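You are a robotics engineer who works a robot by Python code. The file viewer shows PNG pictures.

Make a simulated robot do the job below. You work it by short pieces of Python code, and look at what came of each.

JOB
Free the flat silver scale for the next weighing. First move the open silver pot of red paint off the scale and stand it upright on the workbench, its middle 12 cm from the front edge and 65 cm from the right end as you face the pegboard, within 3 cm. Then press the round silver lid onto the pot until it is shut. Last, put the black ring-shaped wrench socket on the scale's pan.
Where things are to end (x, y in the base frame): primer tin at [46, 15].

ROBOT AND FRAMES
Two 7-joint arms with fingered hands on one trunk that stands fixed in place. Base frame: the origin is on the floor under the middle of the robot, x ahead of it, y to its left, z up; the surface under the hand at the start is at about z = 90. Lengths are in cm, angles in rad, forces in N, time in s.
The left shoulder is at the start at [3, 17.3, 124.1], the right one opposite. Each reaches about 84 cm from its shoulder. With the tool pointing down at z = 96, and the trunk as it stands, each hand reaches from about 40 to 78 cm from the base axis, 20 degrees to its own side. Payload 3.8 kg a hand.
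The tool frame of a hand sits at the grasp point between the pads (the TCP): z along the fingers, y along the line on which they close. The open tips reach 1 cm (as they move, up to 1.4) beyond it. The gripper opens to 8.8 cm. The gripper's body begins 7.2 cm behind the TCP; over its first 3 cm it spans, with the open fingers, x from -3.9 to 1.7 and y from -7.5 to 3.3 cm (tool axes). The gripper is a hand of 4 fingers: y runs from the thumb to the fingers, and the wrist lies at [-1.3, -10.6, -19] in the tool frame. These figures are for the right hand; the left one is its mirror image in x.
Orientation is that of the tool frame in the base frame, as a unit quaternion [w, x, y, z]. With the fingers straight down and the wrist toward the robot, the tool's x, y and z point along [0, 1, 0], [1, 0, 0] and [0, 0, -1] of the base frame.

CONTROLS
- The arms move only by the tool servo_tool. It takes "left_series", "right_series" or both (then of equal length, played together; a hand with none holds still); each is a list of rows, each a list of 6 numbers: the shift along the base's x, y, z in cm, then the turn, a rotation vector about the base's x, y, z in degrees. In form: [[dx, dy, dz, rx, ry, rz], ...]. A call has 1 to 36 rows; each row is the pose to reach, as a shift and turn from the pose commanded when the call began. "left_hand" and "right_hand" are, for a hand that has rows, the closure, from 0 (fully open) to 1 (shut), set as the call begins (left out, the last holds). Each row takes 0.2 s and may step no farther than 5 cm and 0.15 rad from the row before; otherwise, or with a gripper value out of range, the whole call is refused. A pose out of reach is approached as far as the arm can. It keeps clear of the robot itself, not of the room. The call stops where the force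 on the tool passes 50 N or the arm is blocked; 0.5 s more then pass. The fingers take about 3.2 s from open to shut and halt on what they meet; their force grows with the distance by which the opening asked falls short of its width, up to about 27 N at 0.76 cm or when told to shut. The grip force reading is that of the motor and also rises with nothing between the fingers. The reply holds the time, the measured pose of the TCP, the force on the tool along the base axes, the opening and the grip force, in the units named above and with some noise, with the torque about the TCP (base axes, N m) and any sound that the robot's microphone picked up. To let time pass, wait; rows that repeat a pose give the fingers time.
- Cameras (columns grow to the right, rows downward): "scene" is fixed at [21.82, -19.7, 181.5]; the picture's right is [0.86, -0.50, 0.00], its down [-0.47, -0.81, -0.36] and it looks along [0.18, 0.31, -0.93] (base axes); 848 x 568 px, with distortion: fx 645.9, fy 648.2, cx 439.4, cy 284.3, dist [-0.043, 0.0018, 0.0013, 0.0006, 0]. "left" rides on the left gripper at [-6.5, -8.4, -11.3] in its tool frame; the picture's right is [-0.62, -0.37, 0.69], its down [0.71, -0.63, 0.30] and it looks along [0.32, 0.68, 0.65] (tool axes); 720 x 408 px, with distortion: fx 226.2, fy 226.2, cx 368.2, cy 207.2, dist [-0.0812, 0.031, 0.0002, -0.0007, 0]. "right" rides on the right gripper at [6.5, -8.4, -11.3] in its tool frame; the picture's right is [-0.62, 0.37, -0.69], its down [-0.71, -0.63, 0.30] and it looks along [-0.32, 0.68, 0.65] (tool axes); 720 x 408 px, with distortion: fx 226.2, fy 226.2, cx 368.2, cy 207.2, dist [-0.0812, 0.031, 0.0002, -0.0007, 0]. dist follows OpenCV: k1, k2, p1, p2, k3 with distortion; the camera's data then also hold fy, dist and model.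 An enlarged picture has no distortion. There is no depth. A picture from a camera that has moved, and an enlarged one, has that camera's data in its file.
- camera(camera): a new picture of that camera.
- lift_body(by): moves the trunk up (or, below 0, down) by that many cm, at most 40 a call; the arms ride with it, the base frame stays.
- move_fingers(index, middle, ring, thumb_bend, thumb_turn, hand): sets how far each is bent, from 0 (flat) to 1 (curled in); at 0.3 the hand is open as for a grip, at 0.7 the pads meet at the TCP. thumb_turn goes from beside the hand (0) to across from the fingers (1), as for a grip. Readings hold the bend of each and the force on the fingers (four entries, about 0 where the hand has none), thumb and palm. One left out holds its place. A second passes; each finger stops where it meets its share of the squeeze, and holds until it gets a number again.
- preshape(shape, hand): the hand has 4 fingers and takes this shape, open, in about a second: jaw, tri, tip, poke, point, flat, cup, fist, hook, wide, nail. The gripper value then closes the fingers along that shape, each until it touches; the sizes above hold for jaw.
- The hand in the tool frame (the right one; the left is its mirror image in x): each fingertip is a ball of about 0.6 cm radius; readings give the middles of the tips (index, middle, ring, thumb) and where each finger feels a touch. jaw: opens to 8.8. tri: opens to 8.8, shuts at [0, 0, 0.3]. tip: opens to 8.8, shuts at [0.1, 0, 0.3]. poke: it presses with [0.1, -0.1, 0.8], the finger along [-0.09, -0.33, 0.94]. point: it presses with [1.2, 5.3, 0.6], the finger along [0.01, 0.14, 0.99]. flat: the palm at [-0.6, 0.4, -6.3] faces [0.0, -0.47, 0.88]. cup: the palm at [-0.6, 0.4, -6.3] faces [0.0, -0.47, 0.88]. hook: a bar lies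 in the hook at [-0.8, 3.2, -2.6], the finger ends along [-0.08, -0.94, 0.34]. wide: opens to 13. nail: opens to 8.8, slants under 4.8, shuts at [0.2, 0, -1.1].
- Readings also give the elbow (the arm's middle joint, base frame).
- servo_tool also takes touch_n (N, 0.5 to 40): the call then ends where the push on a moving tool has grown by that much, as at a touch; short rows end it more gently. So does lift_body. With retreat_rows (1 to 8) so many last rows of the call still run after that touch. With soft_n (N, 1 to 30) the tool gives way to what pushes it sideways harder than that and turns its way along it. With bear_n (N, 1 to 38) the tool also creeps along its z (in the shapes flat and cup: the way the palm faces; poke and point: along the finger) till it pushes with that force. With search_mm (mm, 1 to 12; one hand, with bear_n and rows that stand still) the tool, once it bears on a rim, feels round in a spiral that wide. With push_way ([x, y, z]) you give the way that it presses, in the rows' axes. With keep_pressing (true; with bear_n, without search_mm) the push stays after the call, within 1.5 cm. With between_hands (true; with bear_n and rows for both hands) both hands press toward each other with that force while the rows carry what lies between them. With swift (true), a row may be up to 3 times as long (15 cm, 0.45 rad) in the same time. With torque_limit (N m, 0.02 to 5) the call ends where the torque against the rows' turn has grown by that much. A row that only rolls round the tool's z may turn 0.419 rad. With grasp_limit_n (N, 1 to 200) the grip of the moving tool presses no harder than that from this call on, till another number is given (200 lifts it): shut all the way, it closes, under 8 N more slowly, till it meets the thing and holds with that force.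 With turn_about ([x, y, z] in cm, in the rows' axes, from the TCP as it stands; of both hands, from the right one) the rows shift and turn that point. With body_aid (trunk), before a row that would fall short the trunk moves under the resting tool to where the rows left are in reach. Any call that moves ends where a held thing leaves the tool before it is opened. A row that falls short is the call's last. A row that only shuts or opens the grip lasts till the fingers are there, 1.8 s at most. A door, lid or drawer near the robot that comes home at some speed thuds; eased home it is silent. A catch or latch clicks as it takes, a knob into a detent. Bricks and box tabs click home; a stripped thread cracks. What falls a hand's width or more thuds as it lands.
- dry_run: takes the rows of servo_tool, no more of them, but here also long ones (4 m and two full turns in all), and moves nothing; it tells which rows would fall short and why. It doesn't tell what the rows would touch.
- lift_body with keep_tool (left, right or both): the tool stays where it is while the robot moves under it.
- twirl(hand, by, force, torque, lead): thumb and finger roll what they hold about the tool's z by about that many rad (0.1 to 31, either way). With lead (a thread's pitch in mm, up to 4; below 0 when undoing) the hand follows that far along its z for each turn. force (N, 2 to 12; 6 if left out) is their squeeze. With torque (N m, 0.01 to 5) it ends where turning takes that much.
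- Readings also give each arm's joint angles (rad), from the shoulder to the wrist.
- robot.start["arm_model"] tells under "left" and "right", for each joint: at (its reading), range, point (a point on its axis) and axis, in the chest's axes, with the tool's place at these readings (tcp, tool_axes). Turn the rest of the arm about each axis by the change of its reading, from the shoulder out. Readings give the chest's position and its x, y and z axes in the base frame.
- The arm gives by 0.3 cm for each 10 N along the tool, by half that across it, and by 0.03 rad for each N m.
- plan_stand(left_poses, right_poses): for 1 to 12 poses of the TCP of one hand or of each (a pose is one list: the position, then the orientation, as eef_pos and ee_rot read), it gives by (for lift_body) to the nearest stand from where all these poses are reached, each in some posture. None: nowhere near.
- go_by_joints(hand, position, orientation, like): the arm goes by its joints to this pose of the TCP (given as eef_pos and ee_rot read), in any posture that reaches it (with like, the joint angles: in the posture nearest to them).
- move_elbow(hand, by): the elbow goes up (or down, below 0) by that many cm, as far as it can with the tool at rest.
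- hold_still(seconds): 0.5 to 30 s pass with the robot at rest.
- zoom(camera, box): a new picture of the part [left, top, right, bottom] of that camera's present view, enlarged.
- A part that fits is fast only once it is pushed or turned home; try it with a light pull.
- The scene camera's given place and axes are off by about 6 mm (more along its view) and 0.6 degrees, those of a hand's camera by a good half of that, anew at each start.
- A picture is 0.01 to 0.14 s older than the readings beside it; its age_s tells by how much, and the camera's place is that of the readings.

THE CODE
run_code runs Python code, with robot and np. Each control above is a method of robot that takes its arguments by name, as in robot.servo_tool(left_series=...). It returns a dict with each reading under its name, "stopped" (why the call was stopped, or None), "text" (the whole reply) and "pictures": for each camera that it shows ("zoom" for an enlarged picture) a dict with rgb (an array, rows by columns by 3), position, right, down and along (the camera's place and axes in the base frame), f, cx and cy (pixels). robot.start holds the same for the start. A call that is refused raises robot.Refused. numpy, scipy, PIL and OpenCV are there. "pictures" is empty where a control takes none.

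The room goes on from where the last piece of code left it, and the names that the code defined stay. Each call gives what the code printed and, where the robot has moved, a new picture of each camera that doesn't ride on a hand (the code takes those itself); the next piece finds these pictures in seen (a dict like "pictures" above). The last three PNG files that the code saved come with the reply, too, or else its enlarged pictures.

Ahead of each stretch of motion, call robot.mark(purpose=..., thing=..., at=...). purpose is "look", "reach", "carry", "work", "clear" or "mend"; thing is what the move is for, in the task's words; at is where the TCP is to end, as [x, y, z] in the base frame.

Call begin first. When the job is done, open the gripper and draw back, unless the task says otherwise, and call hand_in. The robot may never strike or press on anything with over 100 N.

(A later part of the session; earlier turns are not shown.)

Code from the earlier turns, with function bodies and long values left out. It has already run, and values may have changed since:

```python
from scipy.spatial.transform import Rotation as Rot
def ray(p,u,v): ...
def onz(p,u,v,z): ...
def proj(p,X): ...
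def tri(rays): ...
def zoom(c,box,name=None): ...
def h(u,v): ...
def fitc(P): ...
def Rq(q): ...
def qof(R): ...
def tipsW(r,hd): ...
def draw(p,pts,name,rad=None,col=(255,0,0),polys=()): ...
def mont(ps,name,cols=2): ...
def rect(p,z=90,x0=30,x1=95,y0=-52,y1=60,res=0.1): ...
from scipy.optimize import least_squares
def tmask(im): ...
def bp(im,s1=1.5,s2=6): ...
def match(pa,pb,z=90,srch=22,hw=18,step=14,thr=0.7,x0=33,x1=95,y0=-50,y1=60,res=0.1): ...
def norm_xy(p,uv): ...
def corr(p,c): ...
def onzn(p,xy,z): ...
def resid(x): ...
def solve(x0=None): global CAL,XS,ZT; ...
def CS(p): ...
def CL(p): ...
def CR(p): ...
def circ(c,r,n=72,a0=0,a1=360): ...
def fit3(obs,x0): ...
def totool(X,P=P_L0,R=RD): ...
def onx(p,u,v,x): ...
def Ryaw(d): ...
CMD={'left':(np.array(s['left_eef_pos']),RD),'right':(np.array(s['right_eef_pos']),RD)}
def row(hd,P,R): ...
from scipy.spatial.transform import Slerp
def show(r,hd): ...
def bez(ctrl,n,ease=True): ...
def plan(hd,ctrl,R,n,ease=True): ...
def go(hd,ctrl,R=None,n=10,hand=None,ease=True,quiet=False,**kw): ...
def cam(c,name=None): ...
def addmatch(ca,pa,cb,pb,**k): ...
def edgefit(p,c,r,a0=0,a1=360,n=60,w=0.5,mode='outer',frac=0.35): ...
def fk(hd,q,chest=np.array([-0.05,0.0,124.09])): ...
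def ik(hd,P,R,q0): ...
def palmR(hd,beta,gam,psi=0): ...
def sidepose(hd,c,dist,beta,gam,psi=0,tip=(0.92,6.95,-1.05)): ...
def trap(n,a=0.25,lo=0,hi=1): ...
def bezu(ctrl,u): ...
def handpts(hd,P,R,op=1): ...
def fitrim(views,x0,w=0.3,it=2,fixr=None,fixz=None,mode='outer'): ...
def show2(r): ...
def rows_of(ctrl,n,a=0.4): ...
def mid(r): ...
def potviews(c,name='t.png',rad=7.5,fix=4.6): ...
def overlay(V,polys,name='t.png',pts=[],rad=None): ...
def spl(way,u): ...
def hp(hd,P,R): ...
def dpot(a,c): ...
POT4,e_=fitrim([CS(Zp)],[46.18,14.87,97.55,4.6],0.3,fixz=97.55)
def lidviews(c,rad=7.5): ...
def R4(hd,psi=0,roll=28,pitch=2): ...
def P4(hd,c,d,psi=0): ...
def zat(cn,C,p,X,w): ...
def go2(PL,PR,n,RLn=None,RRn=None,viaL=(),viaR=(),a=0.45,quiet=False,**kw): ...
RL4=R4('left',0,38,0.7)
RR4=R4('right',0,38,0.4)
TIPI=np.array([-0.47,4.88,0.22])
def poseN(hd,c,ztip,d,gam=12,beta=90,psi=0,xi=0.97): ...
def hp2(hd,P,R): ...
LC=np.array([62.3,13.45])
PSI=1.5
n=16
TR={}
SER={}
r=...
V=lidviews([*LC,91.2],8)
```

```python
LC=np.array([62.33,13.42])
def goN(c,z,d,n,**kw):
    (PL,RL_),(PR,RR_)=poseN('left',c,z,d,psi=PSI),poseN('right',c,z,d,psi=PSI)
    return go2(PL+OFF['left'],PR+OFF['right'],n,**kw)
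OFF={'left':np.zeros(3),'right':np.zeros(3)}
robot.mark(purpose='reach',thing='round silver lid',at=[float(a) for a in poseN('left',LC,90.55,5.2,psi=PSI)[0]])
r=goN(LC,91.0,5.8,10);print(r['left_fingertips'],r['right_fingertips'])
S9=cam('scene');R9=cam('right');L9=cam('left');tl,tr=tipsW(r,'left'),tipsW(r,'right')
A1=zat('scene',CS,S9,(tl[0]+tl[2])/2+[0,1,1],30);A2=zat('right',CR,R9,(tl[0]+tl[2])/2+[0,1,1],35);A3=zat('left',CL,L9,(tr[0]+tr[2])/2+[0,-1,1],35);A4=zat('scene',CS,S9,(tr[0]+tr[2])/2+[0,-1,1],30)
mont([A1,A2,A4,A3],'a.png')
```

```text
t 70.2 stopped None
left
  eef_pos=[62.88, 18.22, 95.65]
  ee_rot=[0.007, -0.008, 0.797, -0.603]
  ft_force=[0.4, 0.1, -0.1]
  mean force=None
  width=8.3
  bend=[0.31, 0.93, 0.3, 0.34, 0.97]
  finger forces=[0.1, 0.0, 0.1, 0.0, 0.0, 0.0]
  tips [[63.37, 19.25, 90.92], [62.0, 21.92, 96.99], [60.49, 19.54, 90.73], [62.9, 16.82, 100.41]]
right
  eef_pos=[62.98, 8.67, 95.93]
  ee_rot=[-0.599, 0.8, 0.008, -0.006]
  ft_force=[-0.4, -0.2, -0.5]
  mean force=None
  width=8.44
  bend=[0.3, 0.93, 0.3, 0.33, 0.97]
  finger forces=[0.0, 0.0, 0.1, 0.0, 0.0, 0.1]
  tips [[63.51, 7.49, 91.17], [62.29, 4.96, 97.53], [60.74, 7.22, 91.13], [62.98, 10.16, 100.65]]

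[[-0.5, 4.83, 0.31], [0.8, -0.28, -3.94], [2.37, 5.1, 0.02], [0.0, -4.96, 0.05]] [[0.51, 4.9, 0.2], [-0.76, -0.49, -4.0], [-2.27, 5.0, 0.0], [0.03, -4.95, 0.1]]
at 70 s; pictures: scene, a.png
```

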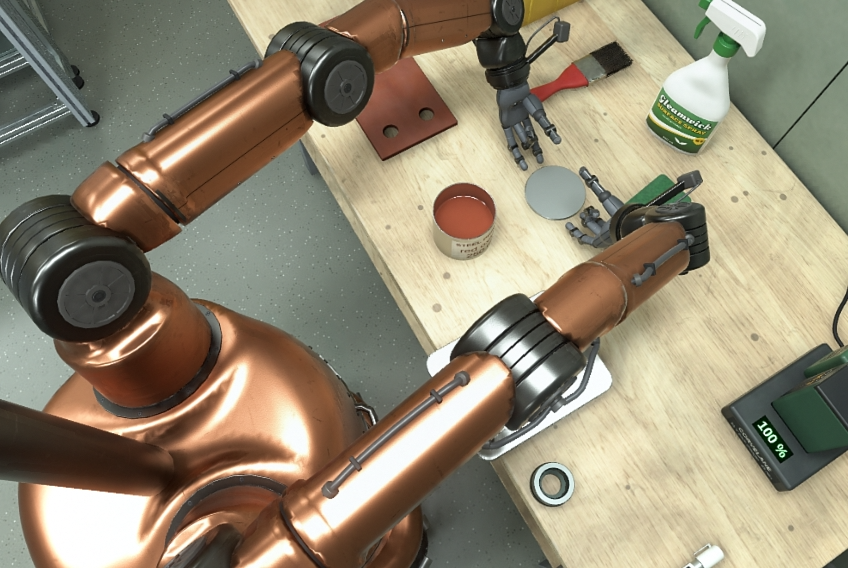

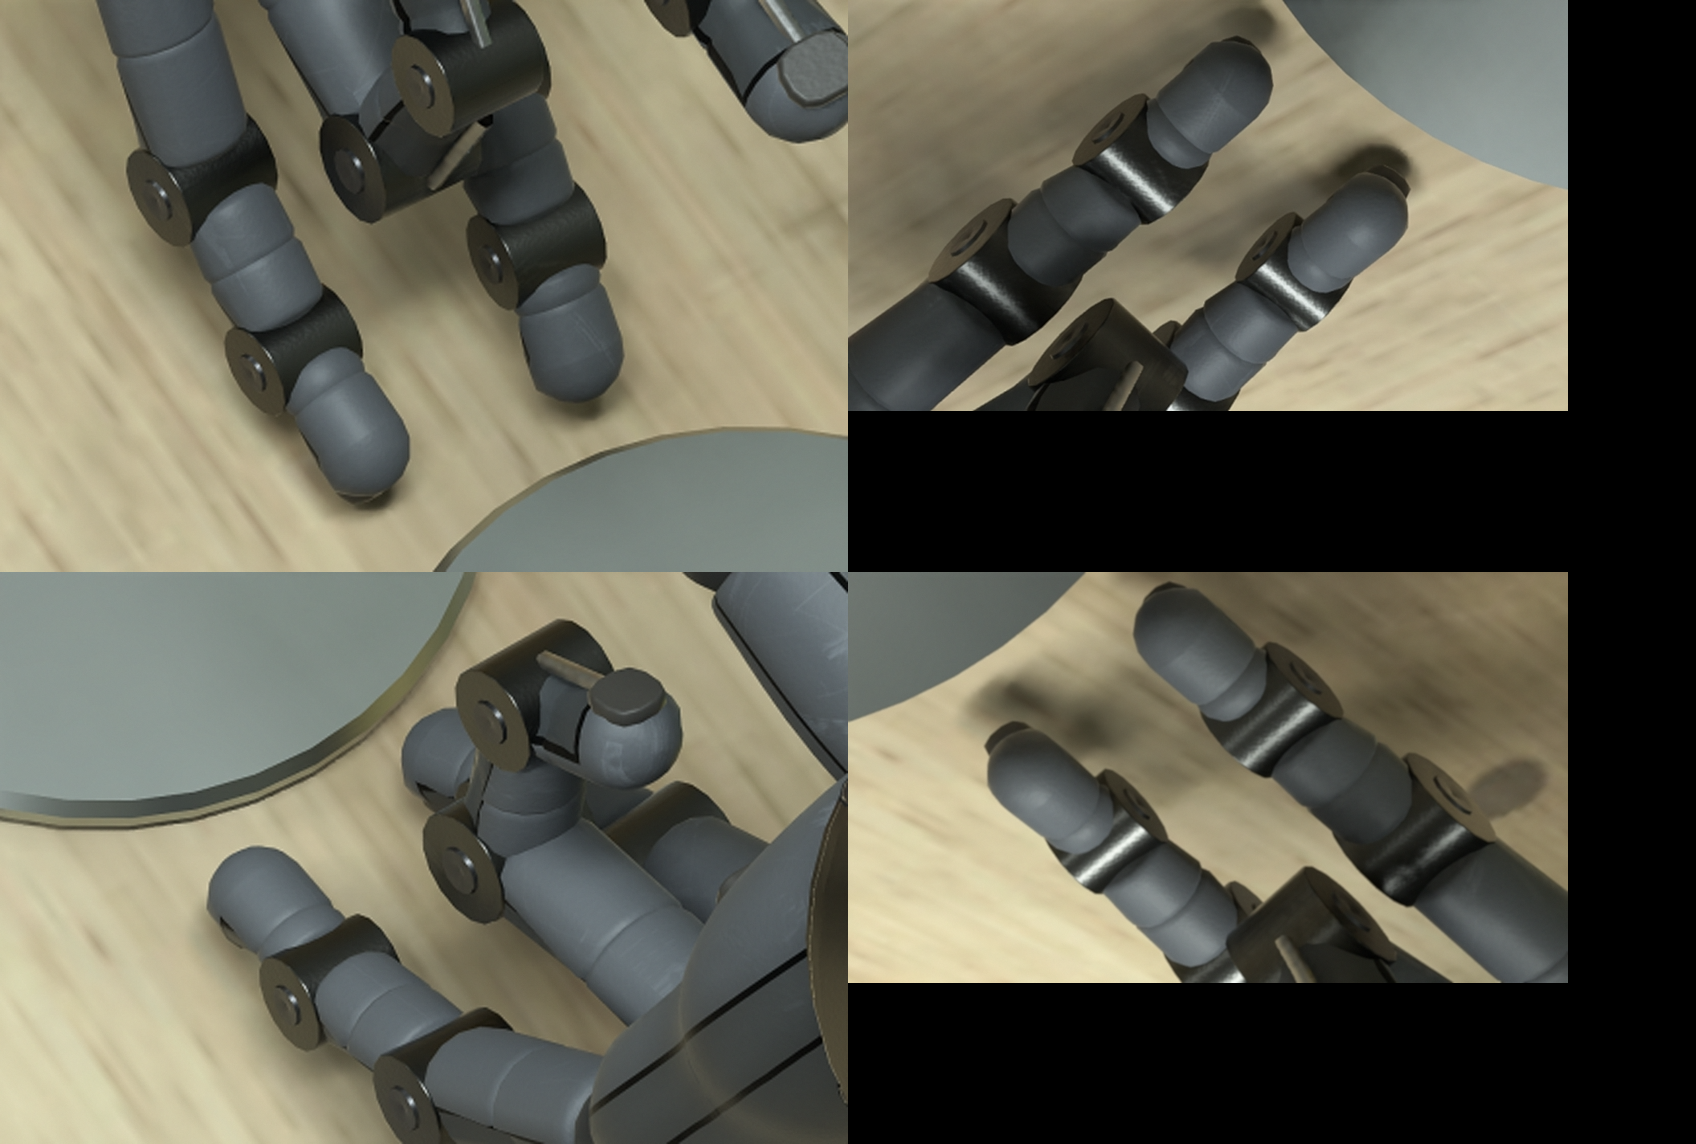

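```python
OFF={'left':np.array([-0.1,0,0.1]),'right':np.array([0,0.1,-0.1])}
r=goN(LC,90.3,5.4,4);print(r['left_fingertips'],r['right_fingertips'])
```

```text
t 71.6 stopped None
left
  eef_pos=[62.68, 17.63, 95.35]
  ee_rot=[0.008, -0.008, 0.797, -0.603]
  ft_force=[-0.2, 0.2, 7.8]
  mean force=None
  width=8.35
  bend=[0.31, 0.93, 0.3, 0.34, 0.97]
  finger forces=[4.3, 0.0, 3.2, 0.2, 0.1, 0.0]
  tips [[63.16, 18.68, 90.61], [61.79, 21.33, 96.69], [60.3, 18.94, 90.43], [62.7, 16.23, 100.11]]
  touch [[-0.26, 5.37, 0.65], None, [2.29, 5.55, 0.17], None]
right
  eef_pos=[62.98, 9.13, 95.4]
  ee_rot=[-0.601, 0.799, 0.007, -0.008]
  ft_force=[1.2, 0.7, 5.3]
  mean force=None
  width=8.39
  bend=[0.31, 0.93, 0.3, 0.34, 0.97]
  finger forces=[3.9, 0.0, 1.2, 0.0, 0.0, 0.0]
  tips [[63.48, 8.05, 90.59], [62.3, 5.41, 96.98], [60.82, 7.68, 90.61], [63.0, 10.6, 100.13]]
  touch [[0.42, 5.37, 0.61], None, [-2.21, 5.61, 0.15], None]

[[-0.49, 4.85, 0.29], [0.8, -0.28, -3.94], [2.37, 5.1, 0.02], [0.0, -4.96, 0.05]] [[0.5, 4.92, 0.29], [-0.76, -0.49, -4.0], [-2.17, 5.0, -0.02], [0.03, -4.95, 0.1]]
at 72 s; pictures: scene
```

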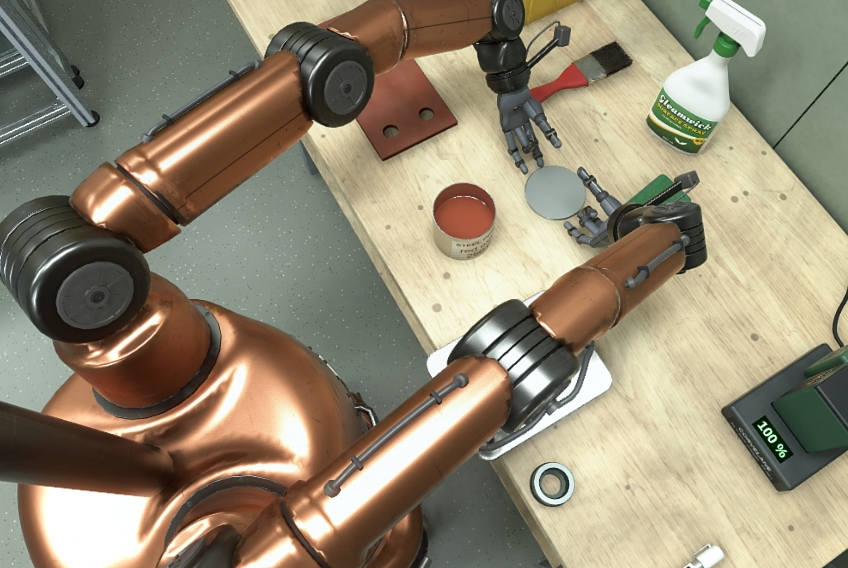

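```python
print(r['left_joint angles'],r['right_joint angles'])
for dx in(0.6,0.8,1.0,1.3):
    print(dx,robot.dry_run(left_series=[[dx,-0.2,0,0,0,0],[dx,-0.8,0,0,0,0]],right_series=[[dx*.8,0.3,0,0,0,0],[dx*.8,1,0,0,0,0]])['text'].split('\n')[0])
    for hd,d in(('left',[dx,-.4,0]),('right',[.8*dx,.6,0])):
        print('  ',ik(hd,np.array(r[hd+'_eef_pos'])+d,CMD[hd][1],r[hd+'_joint angles']))
V=lidviews([*LC,90.5],7);overlay(V,[circ([*LC,90.45],4.8)])
for v in V:
    ee=edgefit(v,[*LC,90.45],4.8,0,360,90,0.3,'max');A=onzn(v,norm_xy(v,ee),90.45)
    so_=least_squares(lambda y:np.linalg.norm(A[:,:2]-y[:2],axis=1)-y[2],[*LC,4.8],loss='cauchy',f_scale=0.05);print(so_.x)
```

```text
[0.312, 1.424, -0.038, 0.55, 0.342, 1.267, 1.15] [-0.195, 1.599, -0.368, 0.534, 0.761, 1.094, 1.375]
0.6 every row is in reach
   (array([ 0.3 ,  1.48, -0.04,  0.43,  0.34,  1.32,  1.19]), np.float64(0.00480242526626995))
   (array([-0.18,  1.68, -0.38,  0.37,  0.75,  1.15,  1.44]), np.float64(0.009947834231525121))
0.8 every row is in reach
   (array([ 0.3 ,  1.51, -0.04,  0.36,  0.34,  1.35,  1.2 ]), np.float64(0.011268765600227937))
   (array([-0.16,  1.71, -0.39,  0.29,  0.74,  1.18,  1.47]), np.float64(0.031170714018323054))
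1.0 every row is in reach
   (array([ 0.3 ,  1.56, -0.04,  0.27,  0.34,  1.4 ,  1.22]), np.float64(0.04949957066511956))
   (array([-0.15,  1.73, -0.39,  0.25,  0.74,  1.2 ,  1.48]), np.float64(0.11181255337152152))
1.3 left hand would fall short: row 1 (row 1: the arm is stretched; short by 0.4 cm and 0.0 rad; the last pose is in reach with the trunk moved by -5.0 cm; with body_aid the robot looks for a place from which the rows are in reach)
   (array([ 0.3 ,  1.57, -0.05,  0.24,  0.34,  1.41,  1.22]), np.float64(0.2162778273211643))
   (array([-0.15,  1.73, -0.39,  0.24,  0.74,  1.2 ,  1.49]), np.float64(0.26007550269142854))
[62.32 13.34  4.92]
[62.34 13.43  4.74]
[62.32 13.69  4.8 ]
at 72 s; pictures: scene, t.png
```

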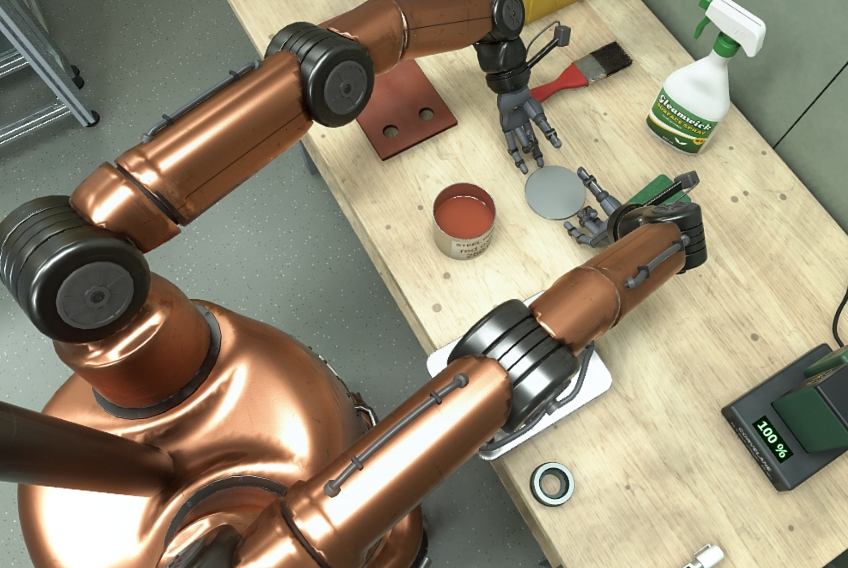

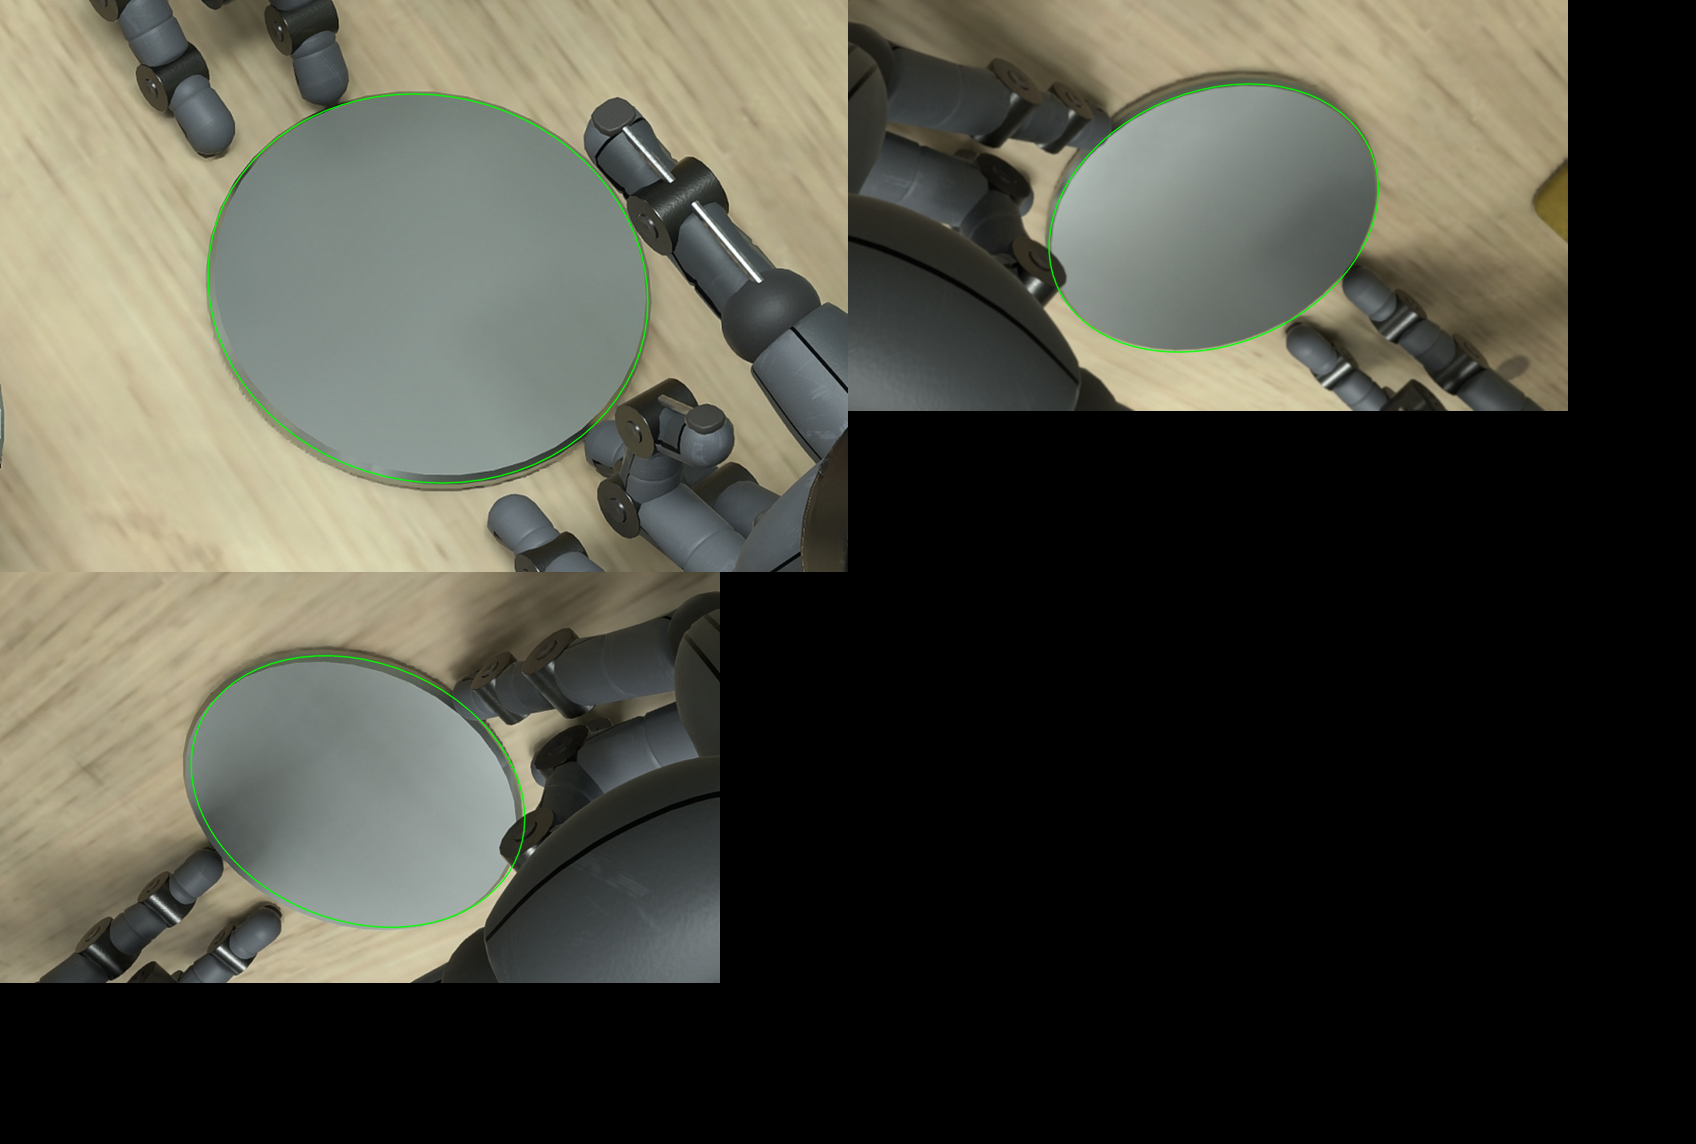

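```python
PL=CMD['left'][0];PR=CMD['right'][0]
r=go2(PL+[0.85,-0.75,0.12],PR+[0.72,1.0,0.03],6,palmR('left',89.4,12,PSI),palmR('right',89,12,PSI),viaL=[PL+[0.85,-0.1,0.12]],viaR=[PR+[0.72,0.3,0.03]])
print(r['left_fingertips'],r['right_fingertips'],r['left_joint angles'],r['right_joint angles'])
V=lidviews([*LC,90.5],7);overlay(V,[circ([*LC,90.45],4.8)])
```

```text
t 73.3 stopped None
left
  eef_pos=[63.41, 17.35, 95.32]
  ee_rot=[0.012, -0.006, 0.8, -0.6]
  ft_force=[-0.2, 4.2, 6.0]
  mean force=None
  width=8.44
  bend=[0.31, 0.93, 0.3, 0.34, 0.97]
  finger forces=[6.4, 0.1, 2.0, 0.0, 0.0, 0.0]
  tips [[64.0, 18.59, 90.58], [62.5, 21.03, 96.68], [60.88, 18.82, 90.52], [63.39, 15.91, 100.07]]
  touch [[-0.46, 5.03, 0.6], None, [2.35, 5.71, -0.13], None]
right
  eef_pos=[63.79, 9.92, 95.34]
  ee_rot=[-0.599, 0.801, 0.013, 0.0]
  ft_force=[2.7, -4.9, 6.1]
  mean force=None
  width=8.18
  bend=[0.33, 0.93, 0.3, 0.34, 0.97]
  finger forces=[5.1, 0.0, 3.7, 0.0, 0.0, 0.0]
  tips [[64.11, 8.86, 90.75], [63.08, 6.21, 96.93], [61.34, 8.43, 90.55], [63.72, 11.41, 100.06]]
  touch [[0.09, 5.0, 0.63], None, [-2.45, 5.53, 0.13], None]

[[-0.56, 4.9, 0.15], [0.8, -0.28, -3.94], [2.55, 5.01, -0.13], [0.0, -4.96, 0.05]] [[0.23, 4.71, 0.28], [-0.76, -0.49, -4.0], [-2.55, 4.96, -0.04], [0.03, -4.95, 0.1]] [0.302, 1.477, -0.042, 0.438, 0.339, 1.311, 1.18] [-0.183, 1.669, -0.384, 0.382, 0.744, 1.133, 1.436]
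at 73 s; pictures: scene, t.png
```

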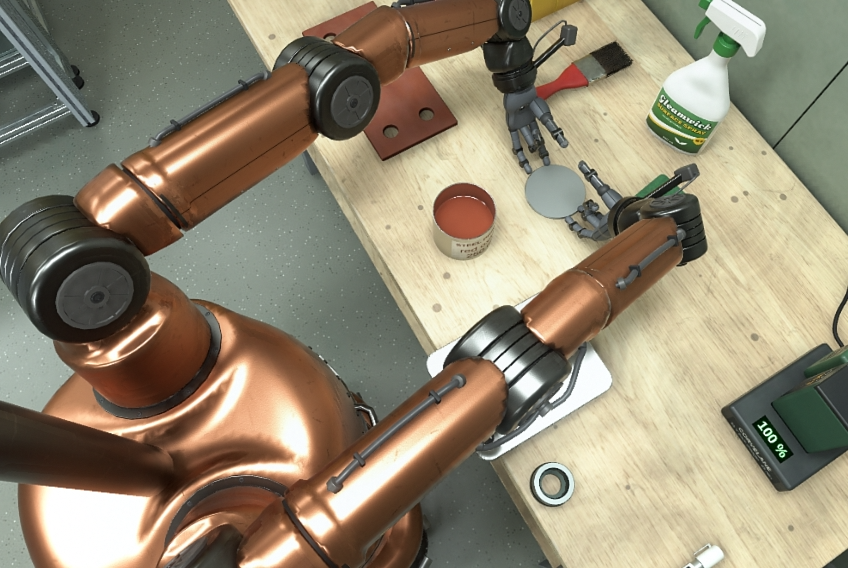

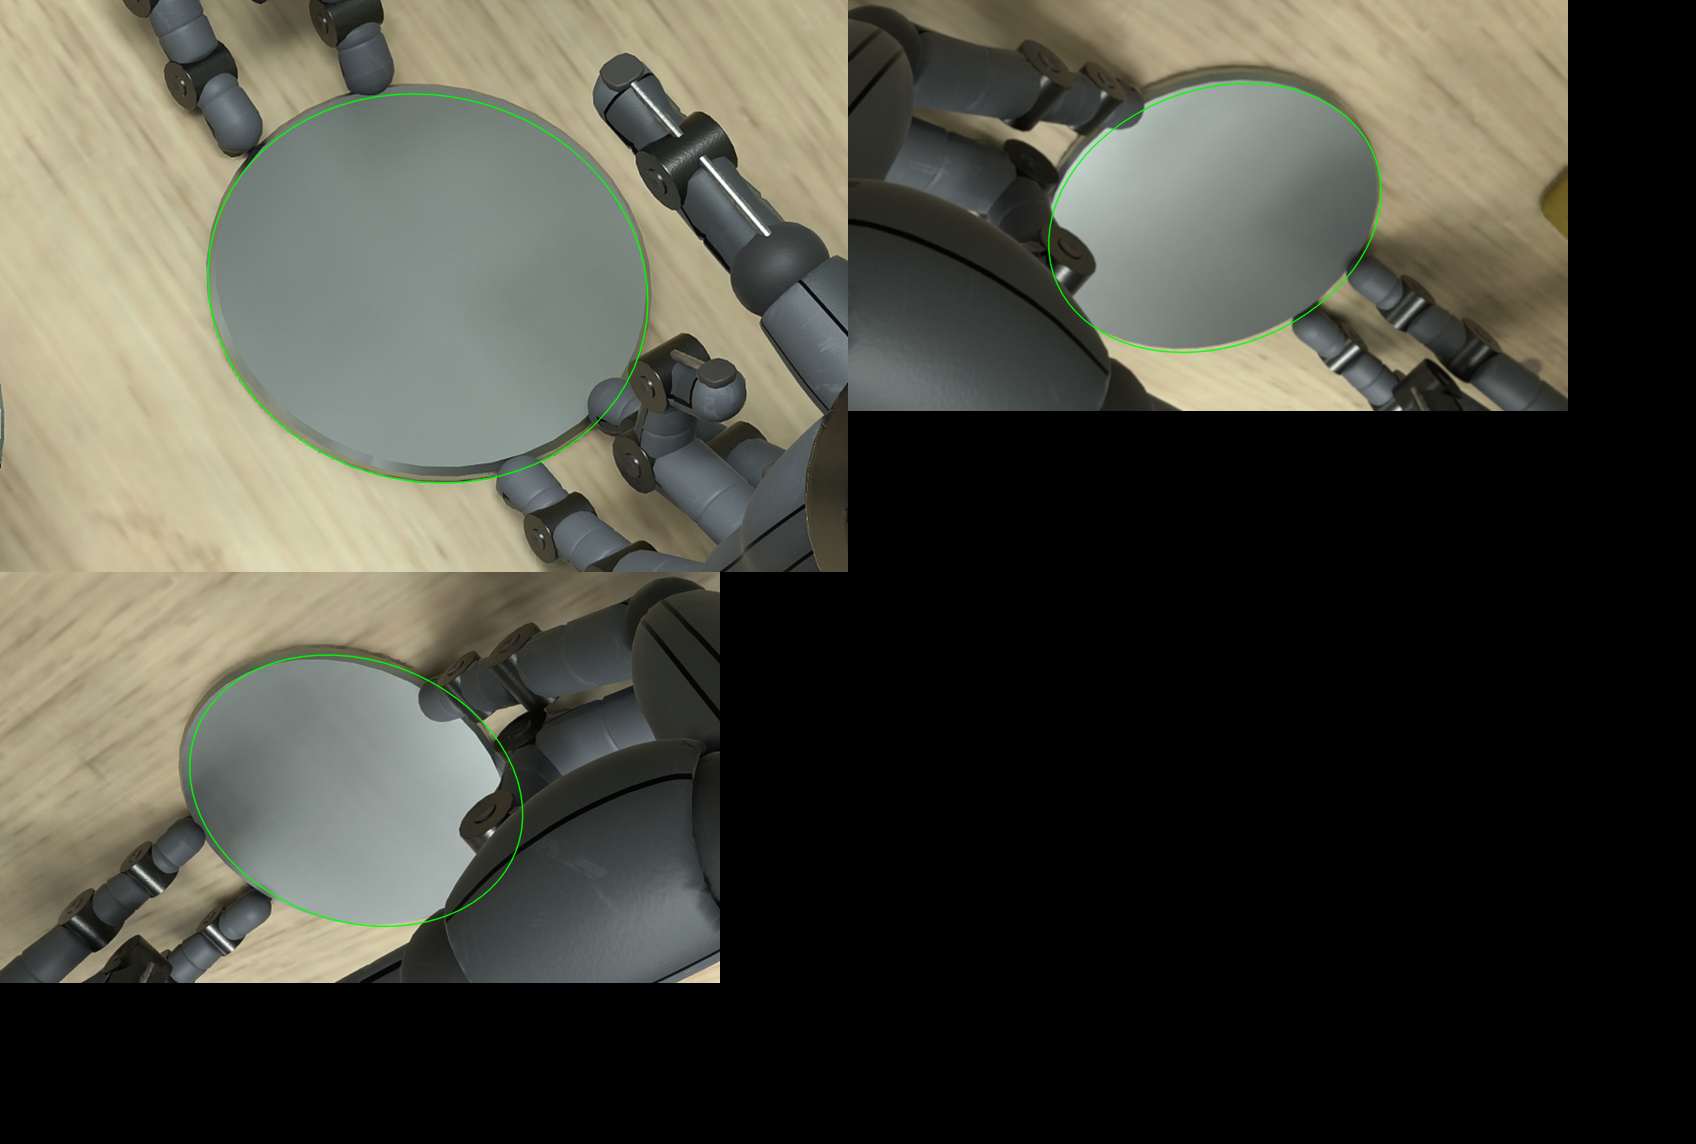

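```python
def contacts(r):
    S9=cam('scene');R9=cam('right');L9=cam('left');tl,tr=tipsW(r,'left'),tipsW(r,'right')
    A=[zat('scene',CS,S9,(tl[0]+tl[2])/2+[0,.5,.3],24),zat('scene',CS,S9,(tr[0]+tr[2])/2+[0,-.5,.3],24),zat('right',CR,R9,(tl[0]+tl[2])/2+[0,.5,.3],28),zat('left',CL,L9,(tr[0]+tr[2])/2+[0,-.5,.3],28),zat('left',CL,L9,tl[0]+[0,.5,0],24),zat('right',CR,R9,tr[0]-[0,.5,0],24)]
    mont(A,'a.png');return A
A=contacts(r)
```

```text
at 73 s; pictures: a.png
```

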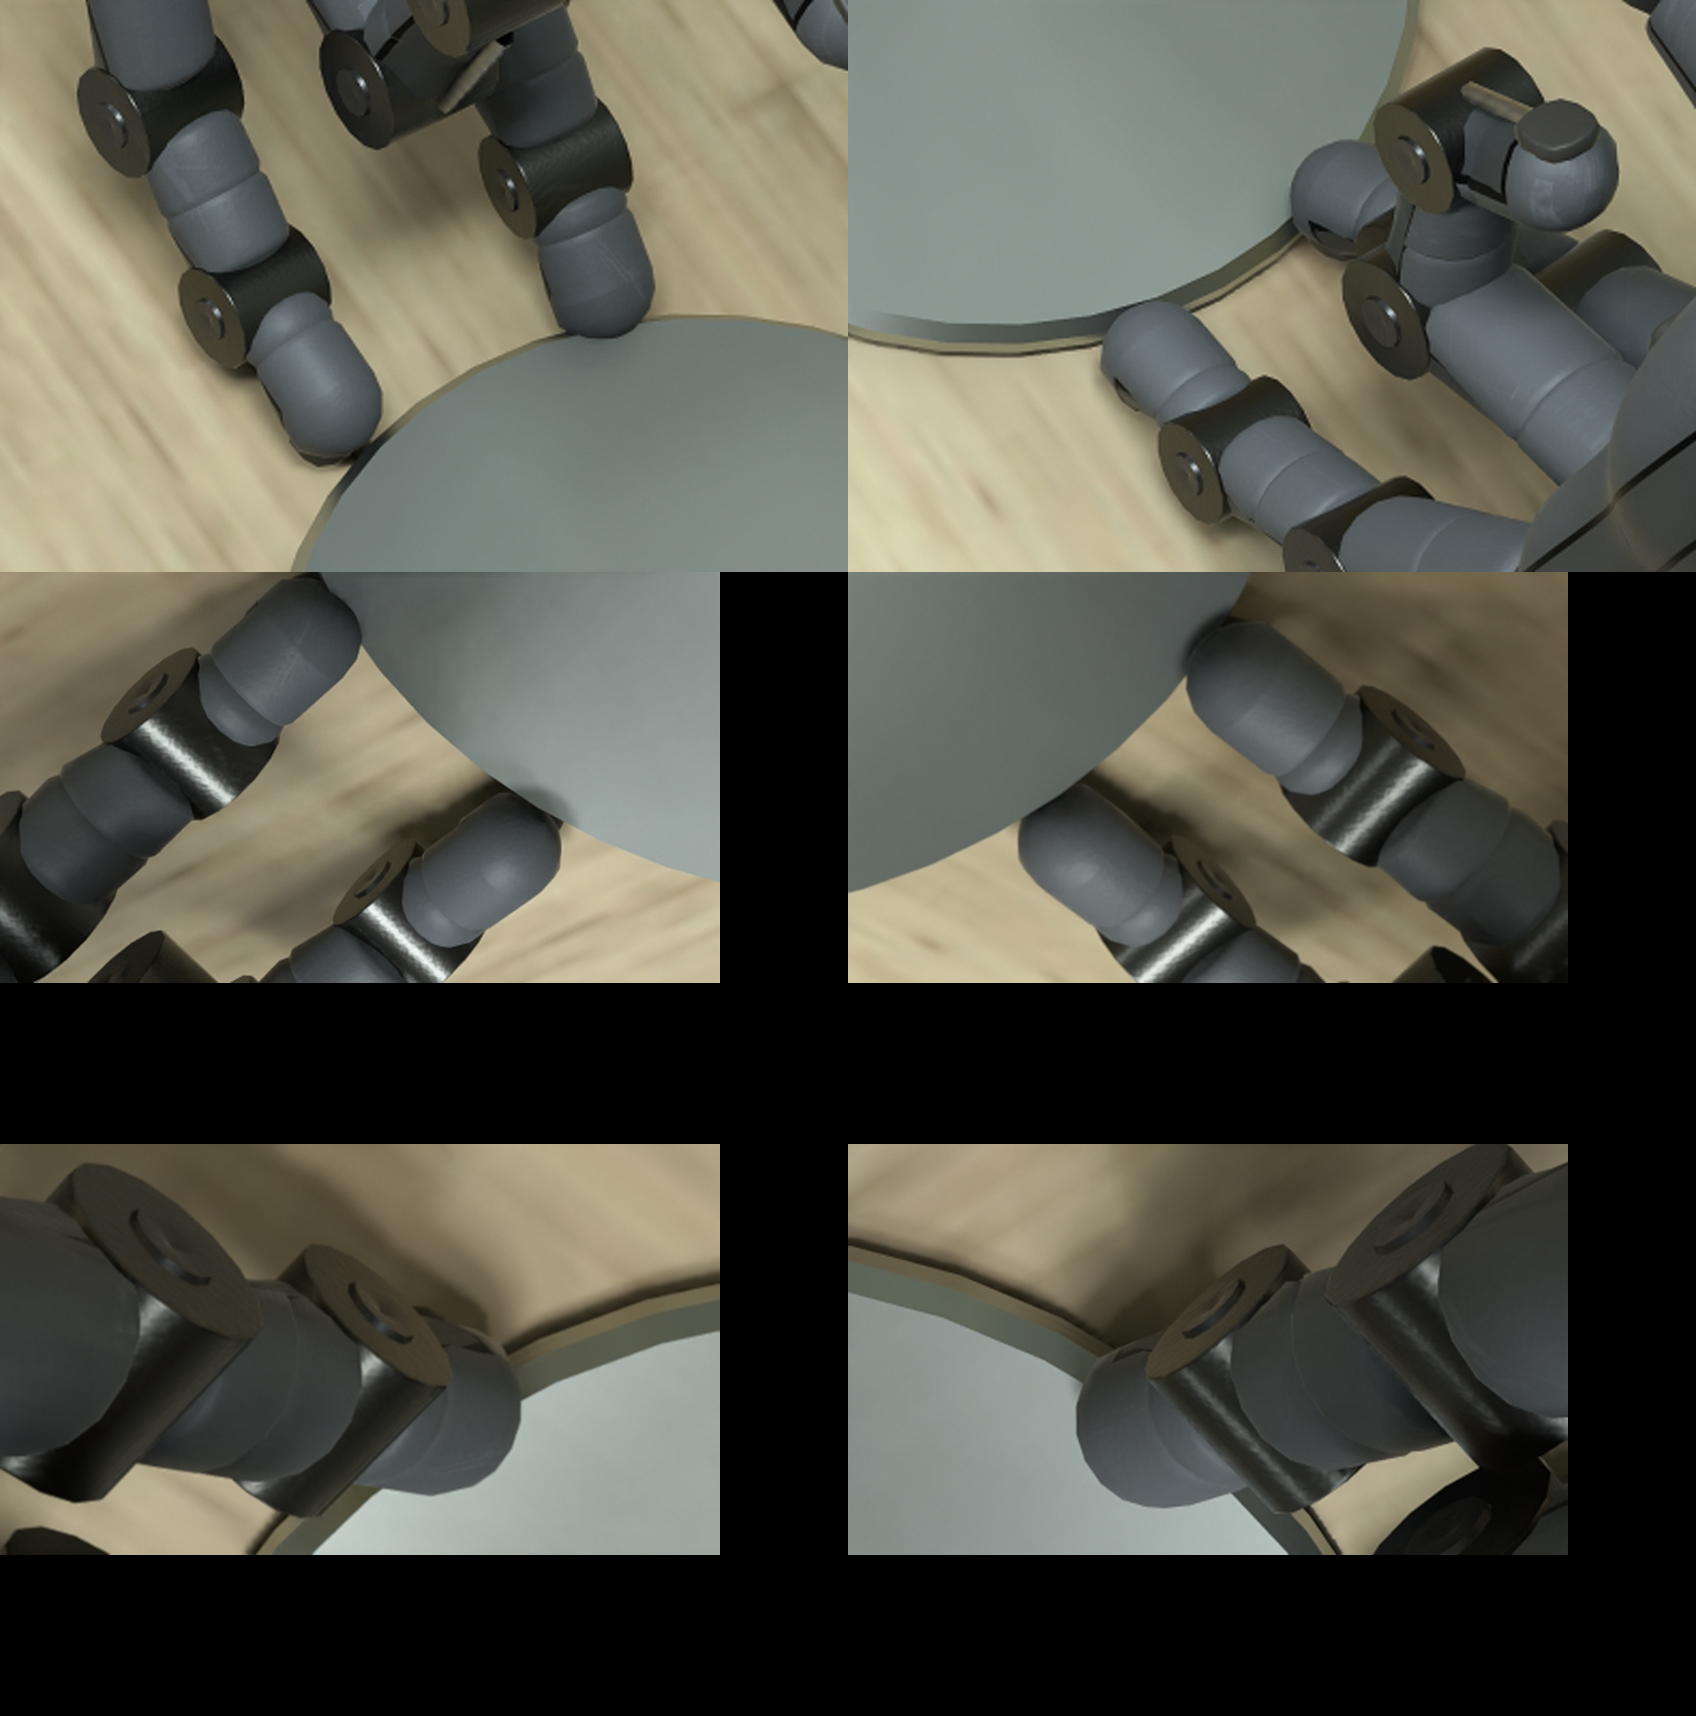

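```python
NEW={}
for hd,sg,th in(('left',1,5.5),('right',-1,-3.5)):
    P,R=CMD[hd];t=P+R.apply(TIPI*[sg,1,1]);Q=Rot.from_euler('z',th,degrees=True)
    NEW[hd]=(t+Q.apply(P-t)+[-0.15,-sg*0.12,0.08],Q*R)
r=go2(NEW['left'][0],NEW['right'][0],4,NEW['left'][1],NEW['right'][1])
print(r['left_fingertips'],r['right_fingertips'],r['left_joint angles'],r['right_joint angles'])
A=contacts(r)
```

```text
t 74.7 stopped None
left
  eef_pos=[63.4, 17.28, 95.52]
  ee_rot=[0.04, -0.043, 0.8, -0.597]
  ft_force=[-4.1, 7.2, 6.3]
  mean force=None
  width=8.6
  bend=[0.29, 0.93, 0.31, 0.34, 0.97]
  finger forces=[2.3, 0.1, 8.2, 0.0, 0.0, 0.0]
  tips [[64.13, 18.66, 90.6], [62.16, 20.86, 96.9], [60.56, 18.32, 90.8], [63.51, 15.83, 100.26]]
  touch [[-0.56, 5.62, 0.5], None, [2.61, 5.36, 0.55], None]
right
  eef_pos=[63.72, 9.76, 95.4]
  ee_rot=[-0.597, 0.802, -0.01, 0.02]
  ft_force=[3.2, -8.0, 4.9]
  mean force=None
  width=8.44
  bend=[0.32, 0.93, 0.3, 0.34, 0.97]
  finger forces=[7.3, 0.0, 3.9, 0.1, 0.1, 0.0]
  tips [[63.88, 8.44, 90.71], [62.78, 6.1, 97.0], [61.2, 8.42, 90.51], [63.72, 11.28, 100.11]]
  touch [[0.05, 5.1, 0.54], None, [-2.56, 5.22, 0.26], None]

[[-0.82, 5.09, 0.17], [0.8, -0.28, -3.94], [2.76, 4.88, 0.02], [0.0, -4.96, 0.05]] [[0.12, 4.87, 0.09], [-0.76, -0.49, -4.0], [-2.56, 5.05, 0.01], [0.03, -4.95, 0.1]] [0.298, 1.342, -0.035, 0.721, 0.367, 1.117, 1.192] [-0.227, 1.569, -0.365, 0.613, 0.773, 0.995, 1.396]
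at 75 s; pictures: scene, a.png
```

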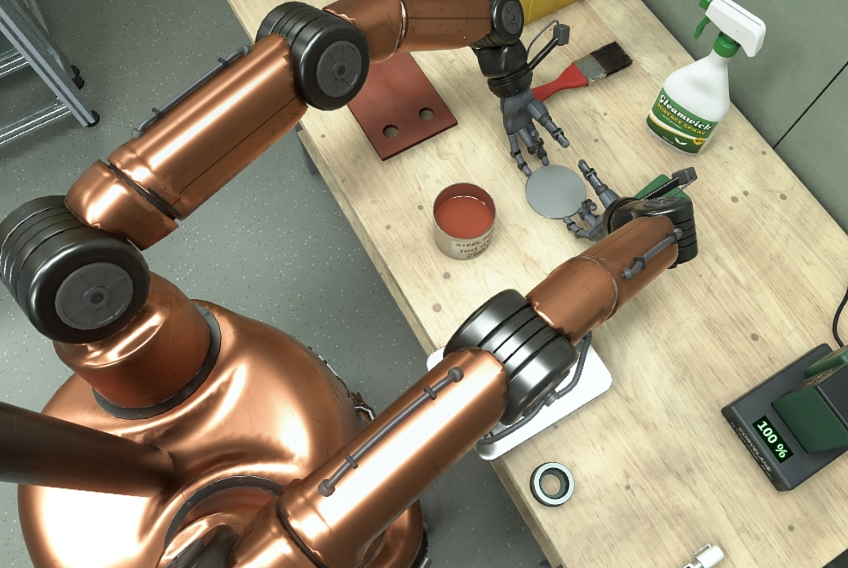

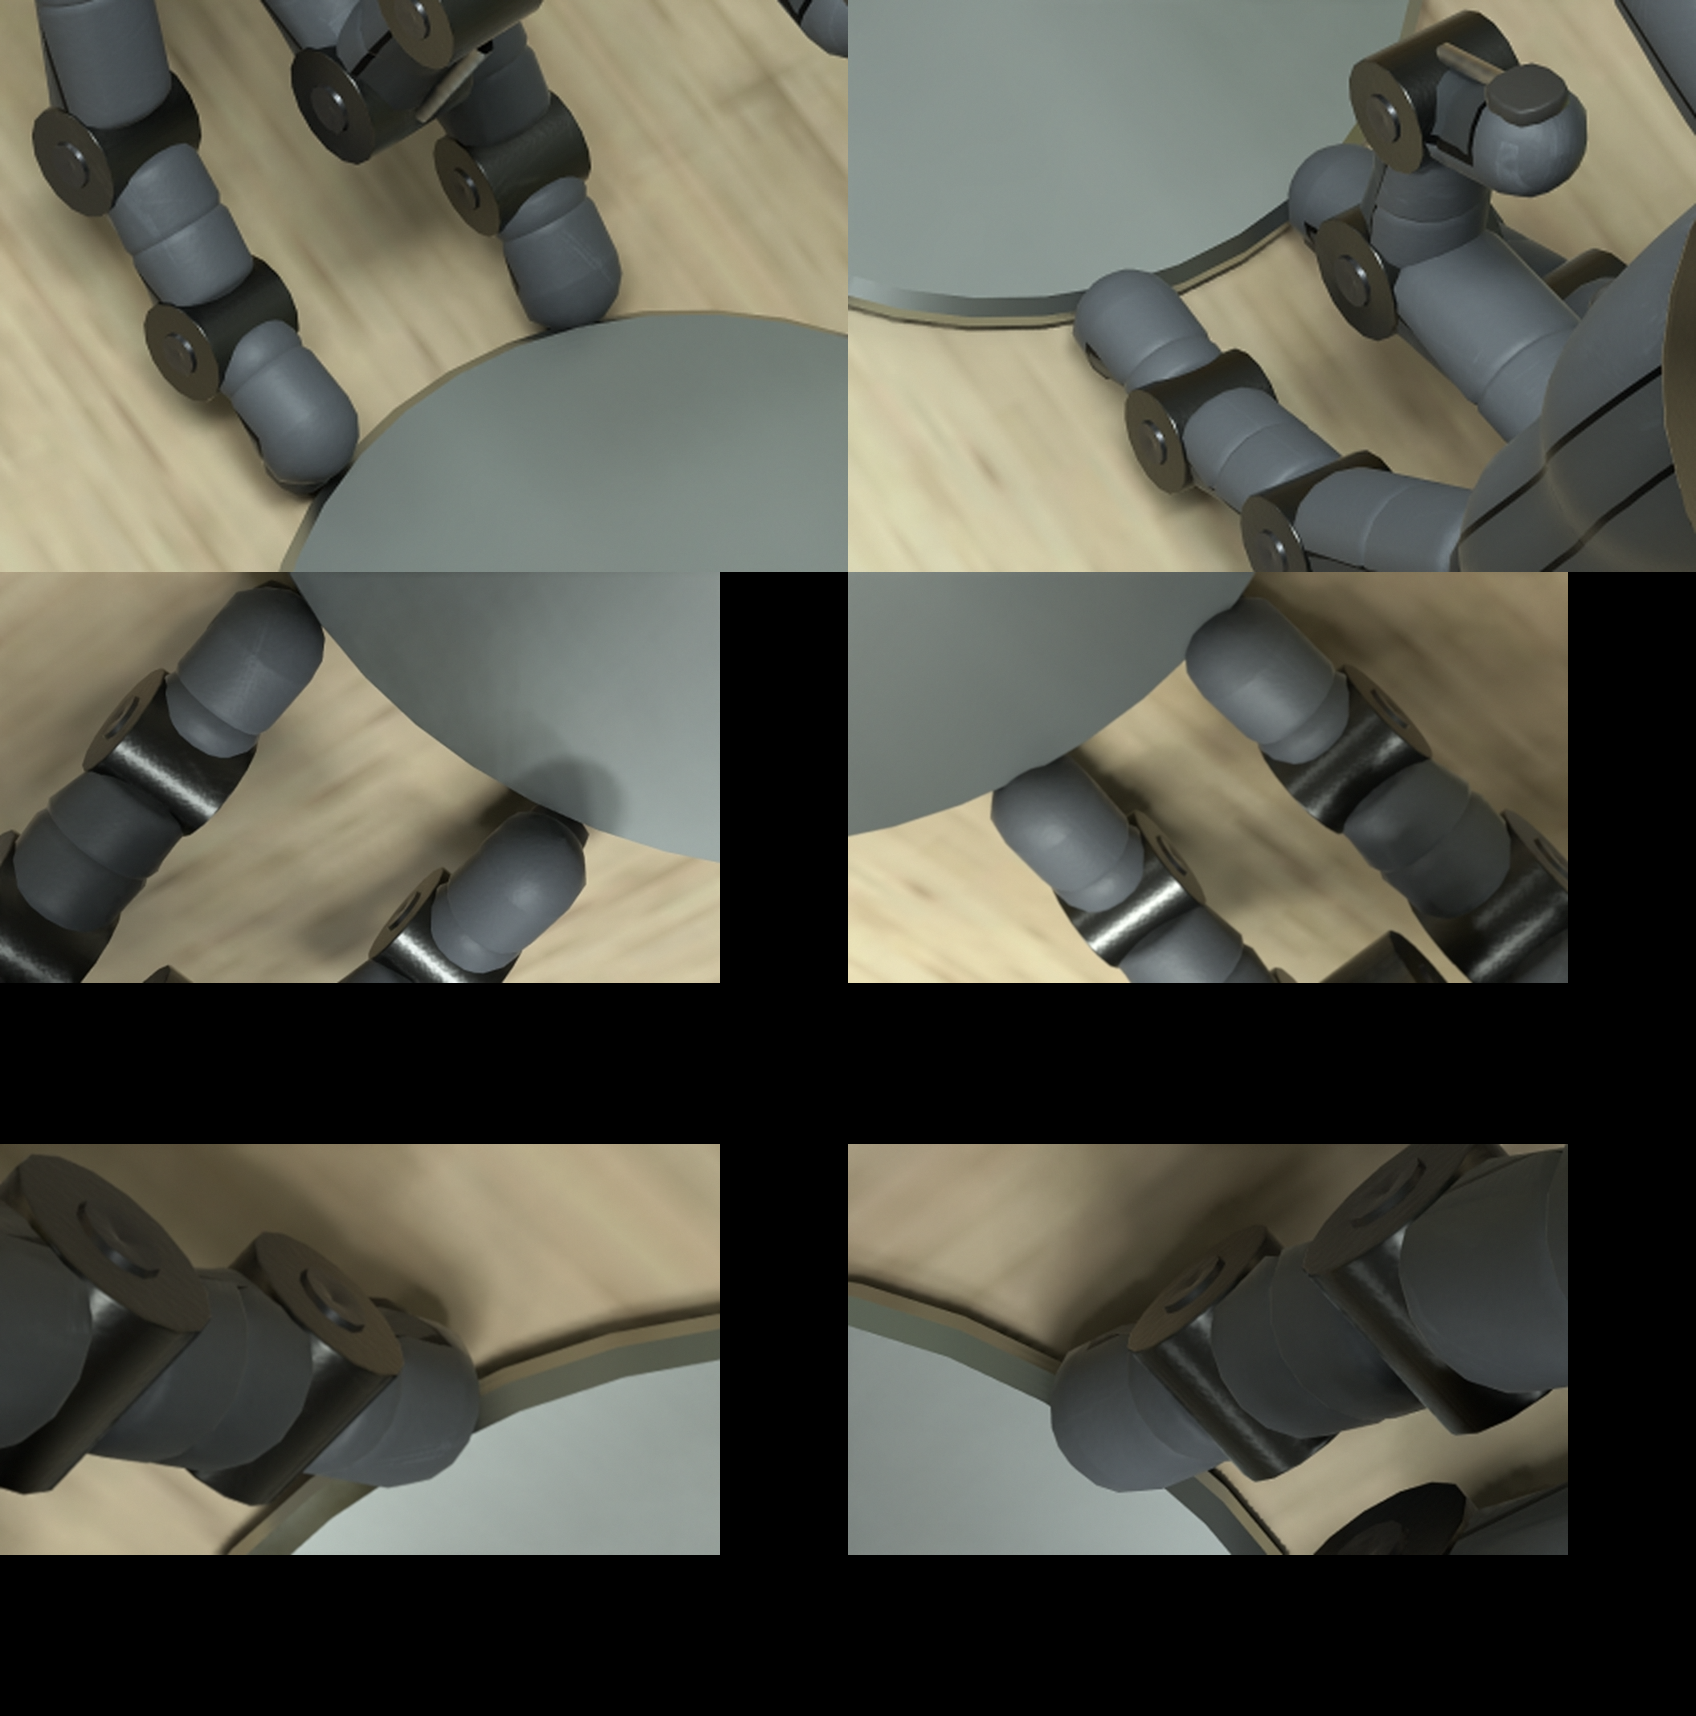

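```python
r=go2(CMD['left'][0]+[-0.6,0.05,0.05],CMD['right'][0]+[0.2,-0.05,0.0],4)
print(r['left_fingertips'],r['right_fingertips'])
A=contacts(r)
```

```text
t 76.0 stopped None
left
  eef_pos=[62.8, 17.33, 95.63]
  ee_rot=[0.04, -0.043, 0.8, -0.598]
  ft_force=[-2.3, 5.2, 6.1]
  mean force=None
  width=8.21
  bend=[0.32, 0.93, 0.31, 0.34, 0.97]
  finger forces=[8.3, 0.0, 0.0, 0.0, 0.1, 0.0]
  tips [[63.32, 18.49, 91.08], [61.56, 20.91, 97.0], [60.07, 18.09, 90.9], [62.91, 15.88, 100.37]]
  touch [[-0.47, 5.19, 0.57], None, None, None]
right
  eef_pos=[63.9, 9.84, 95.5]
  ee_rot=[-0.596, 0.803, -0.01, 0.019]
  ft_force=[-1.3, -8.0, 8.7]
  mean force=None
  width=8.6
  bend=[0.29, 0.93, 0.29, 0.34, 0.97]
  finger forces=[8.5, 0.0, 4.1, 0.0, 0.1, 0.0]
  tips [[64.07, 8.42, 90.57], [62.97, 6.19, 97.11], [61.28, 8.42, 90.46], [63.9, 11.37, 100.21]]
  touch [[0.27, 5.52, 0.53], None, [-2.75, 5.2, 0.4], None]

[[-0.59, 4.68, 0.24], [0.8, -0.28, -3.94], [2.68, 4.81, 0.3], [0.0, -4.96, 0.05]] [[0.13, 5.13, 0.07], [-0.76, -0.49, -4.0], [-2.66, 5.22, -0.01], [0.03, -4.95, 0.1]]
at 76 s; pictures: scene, a.png
```

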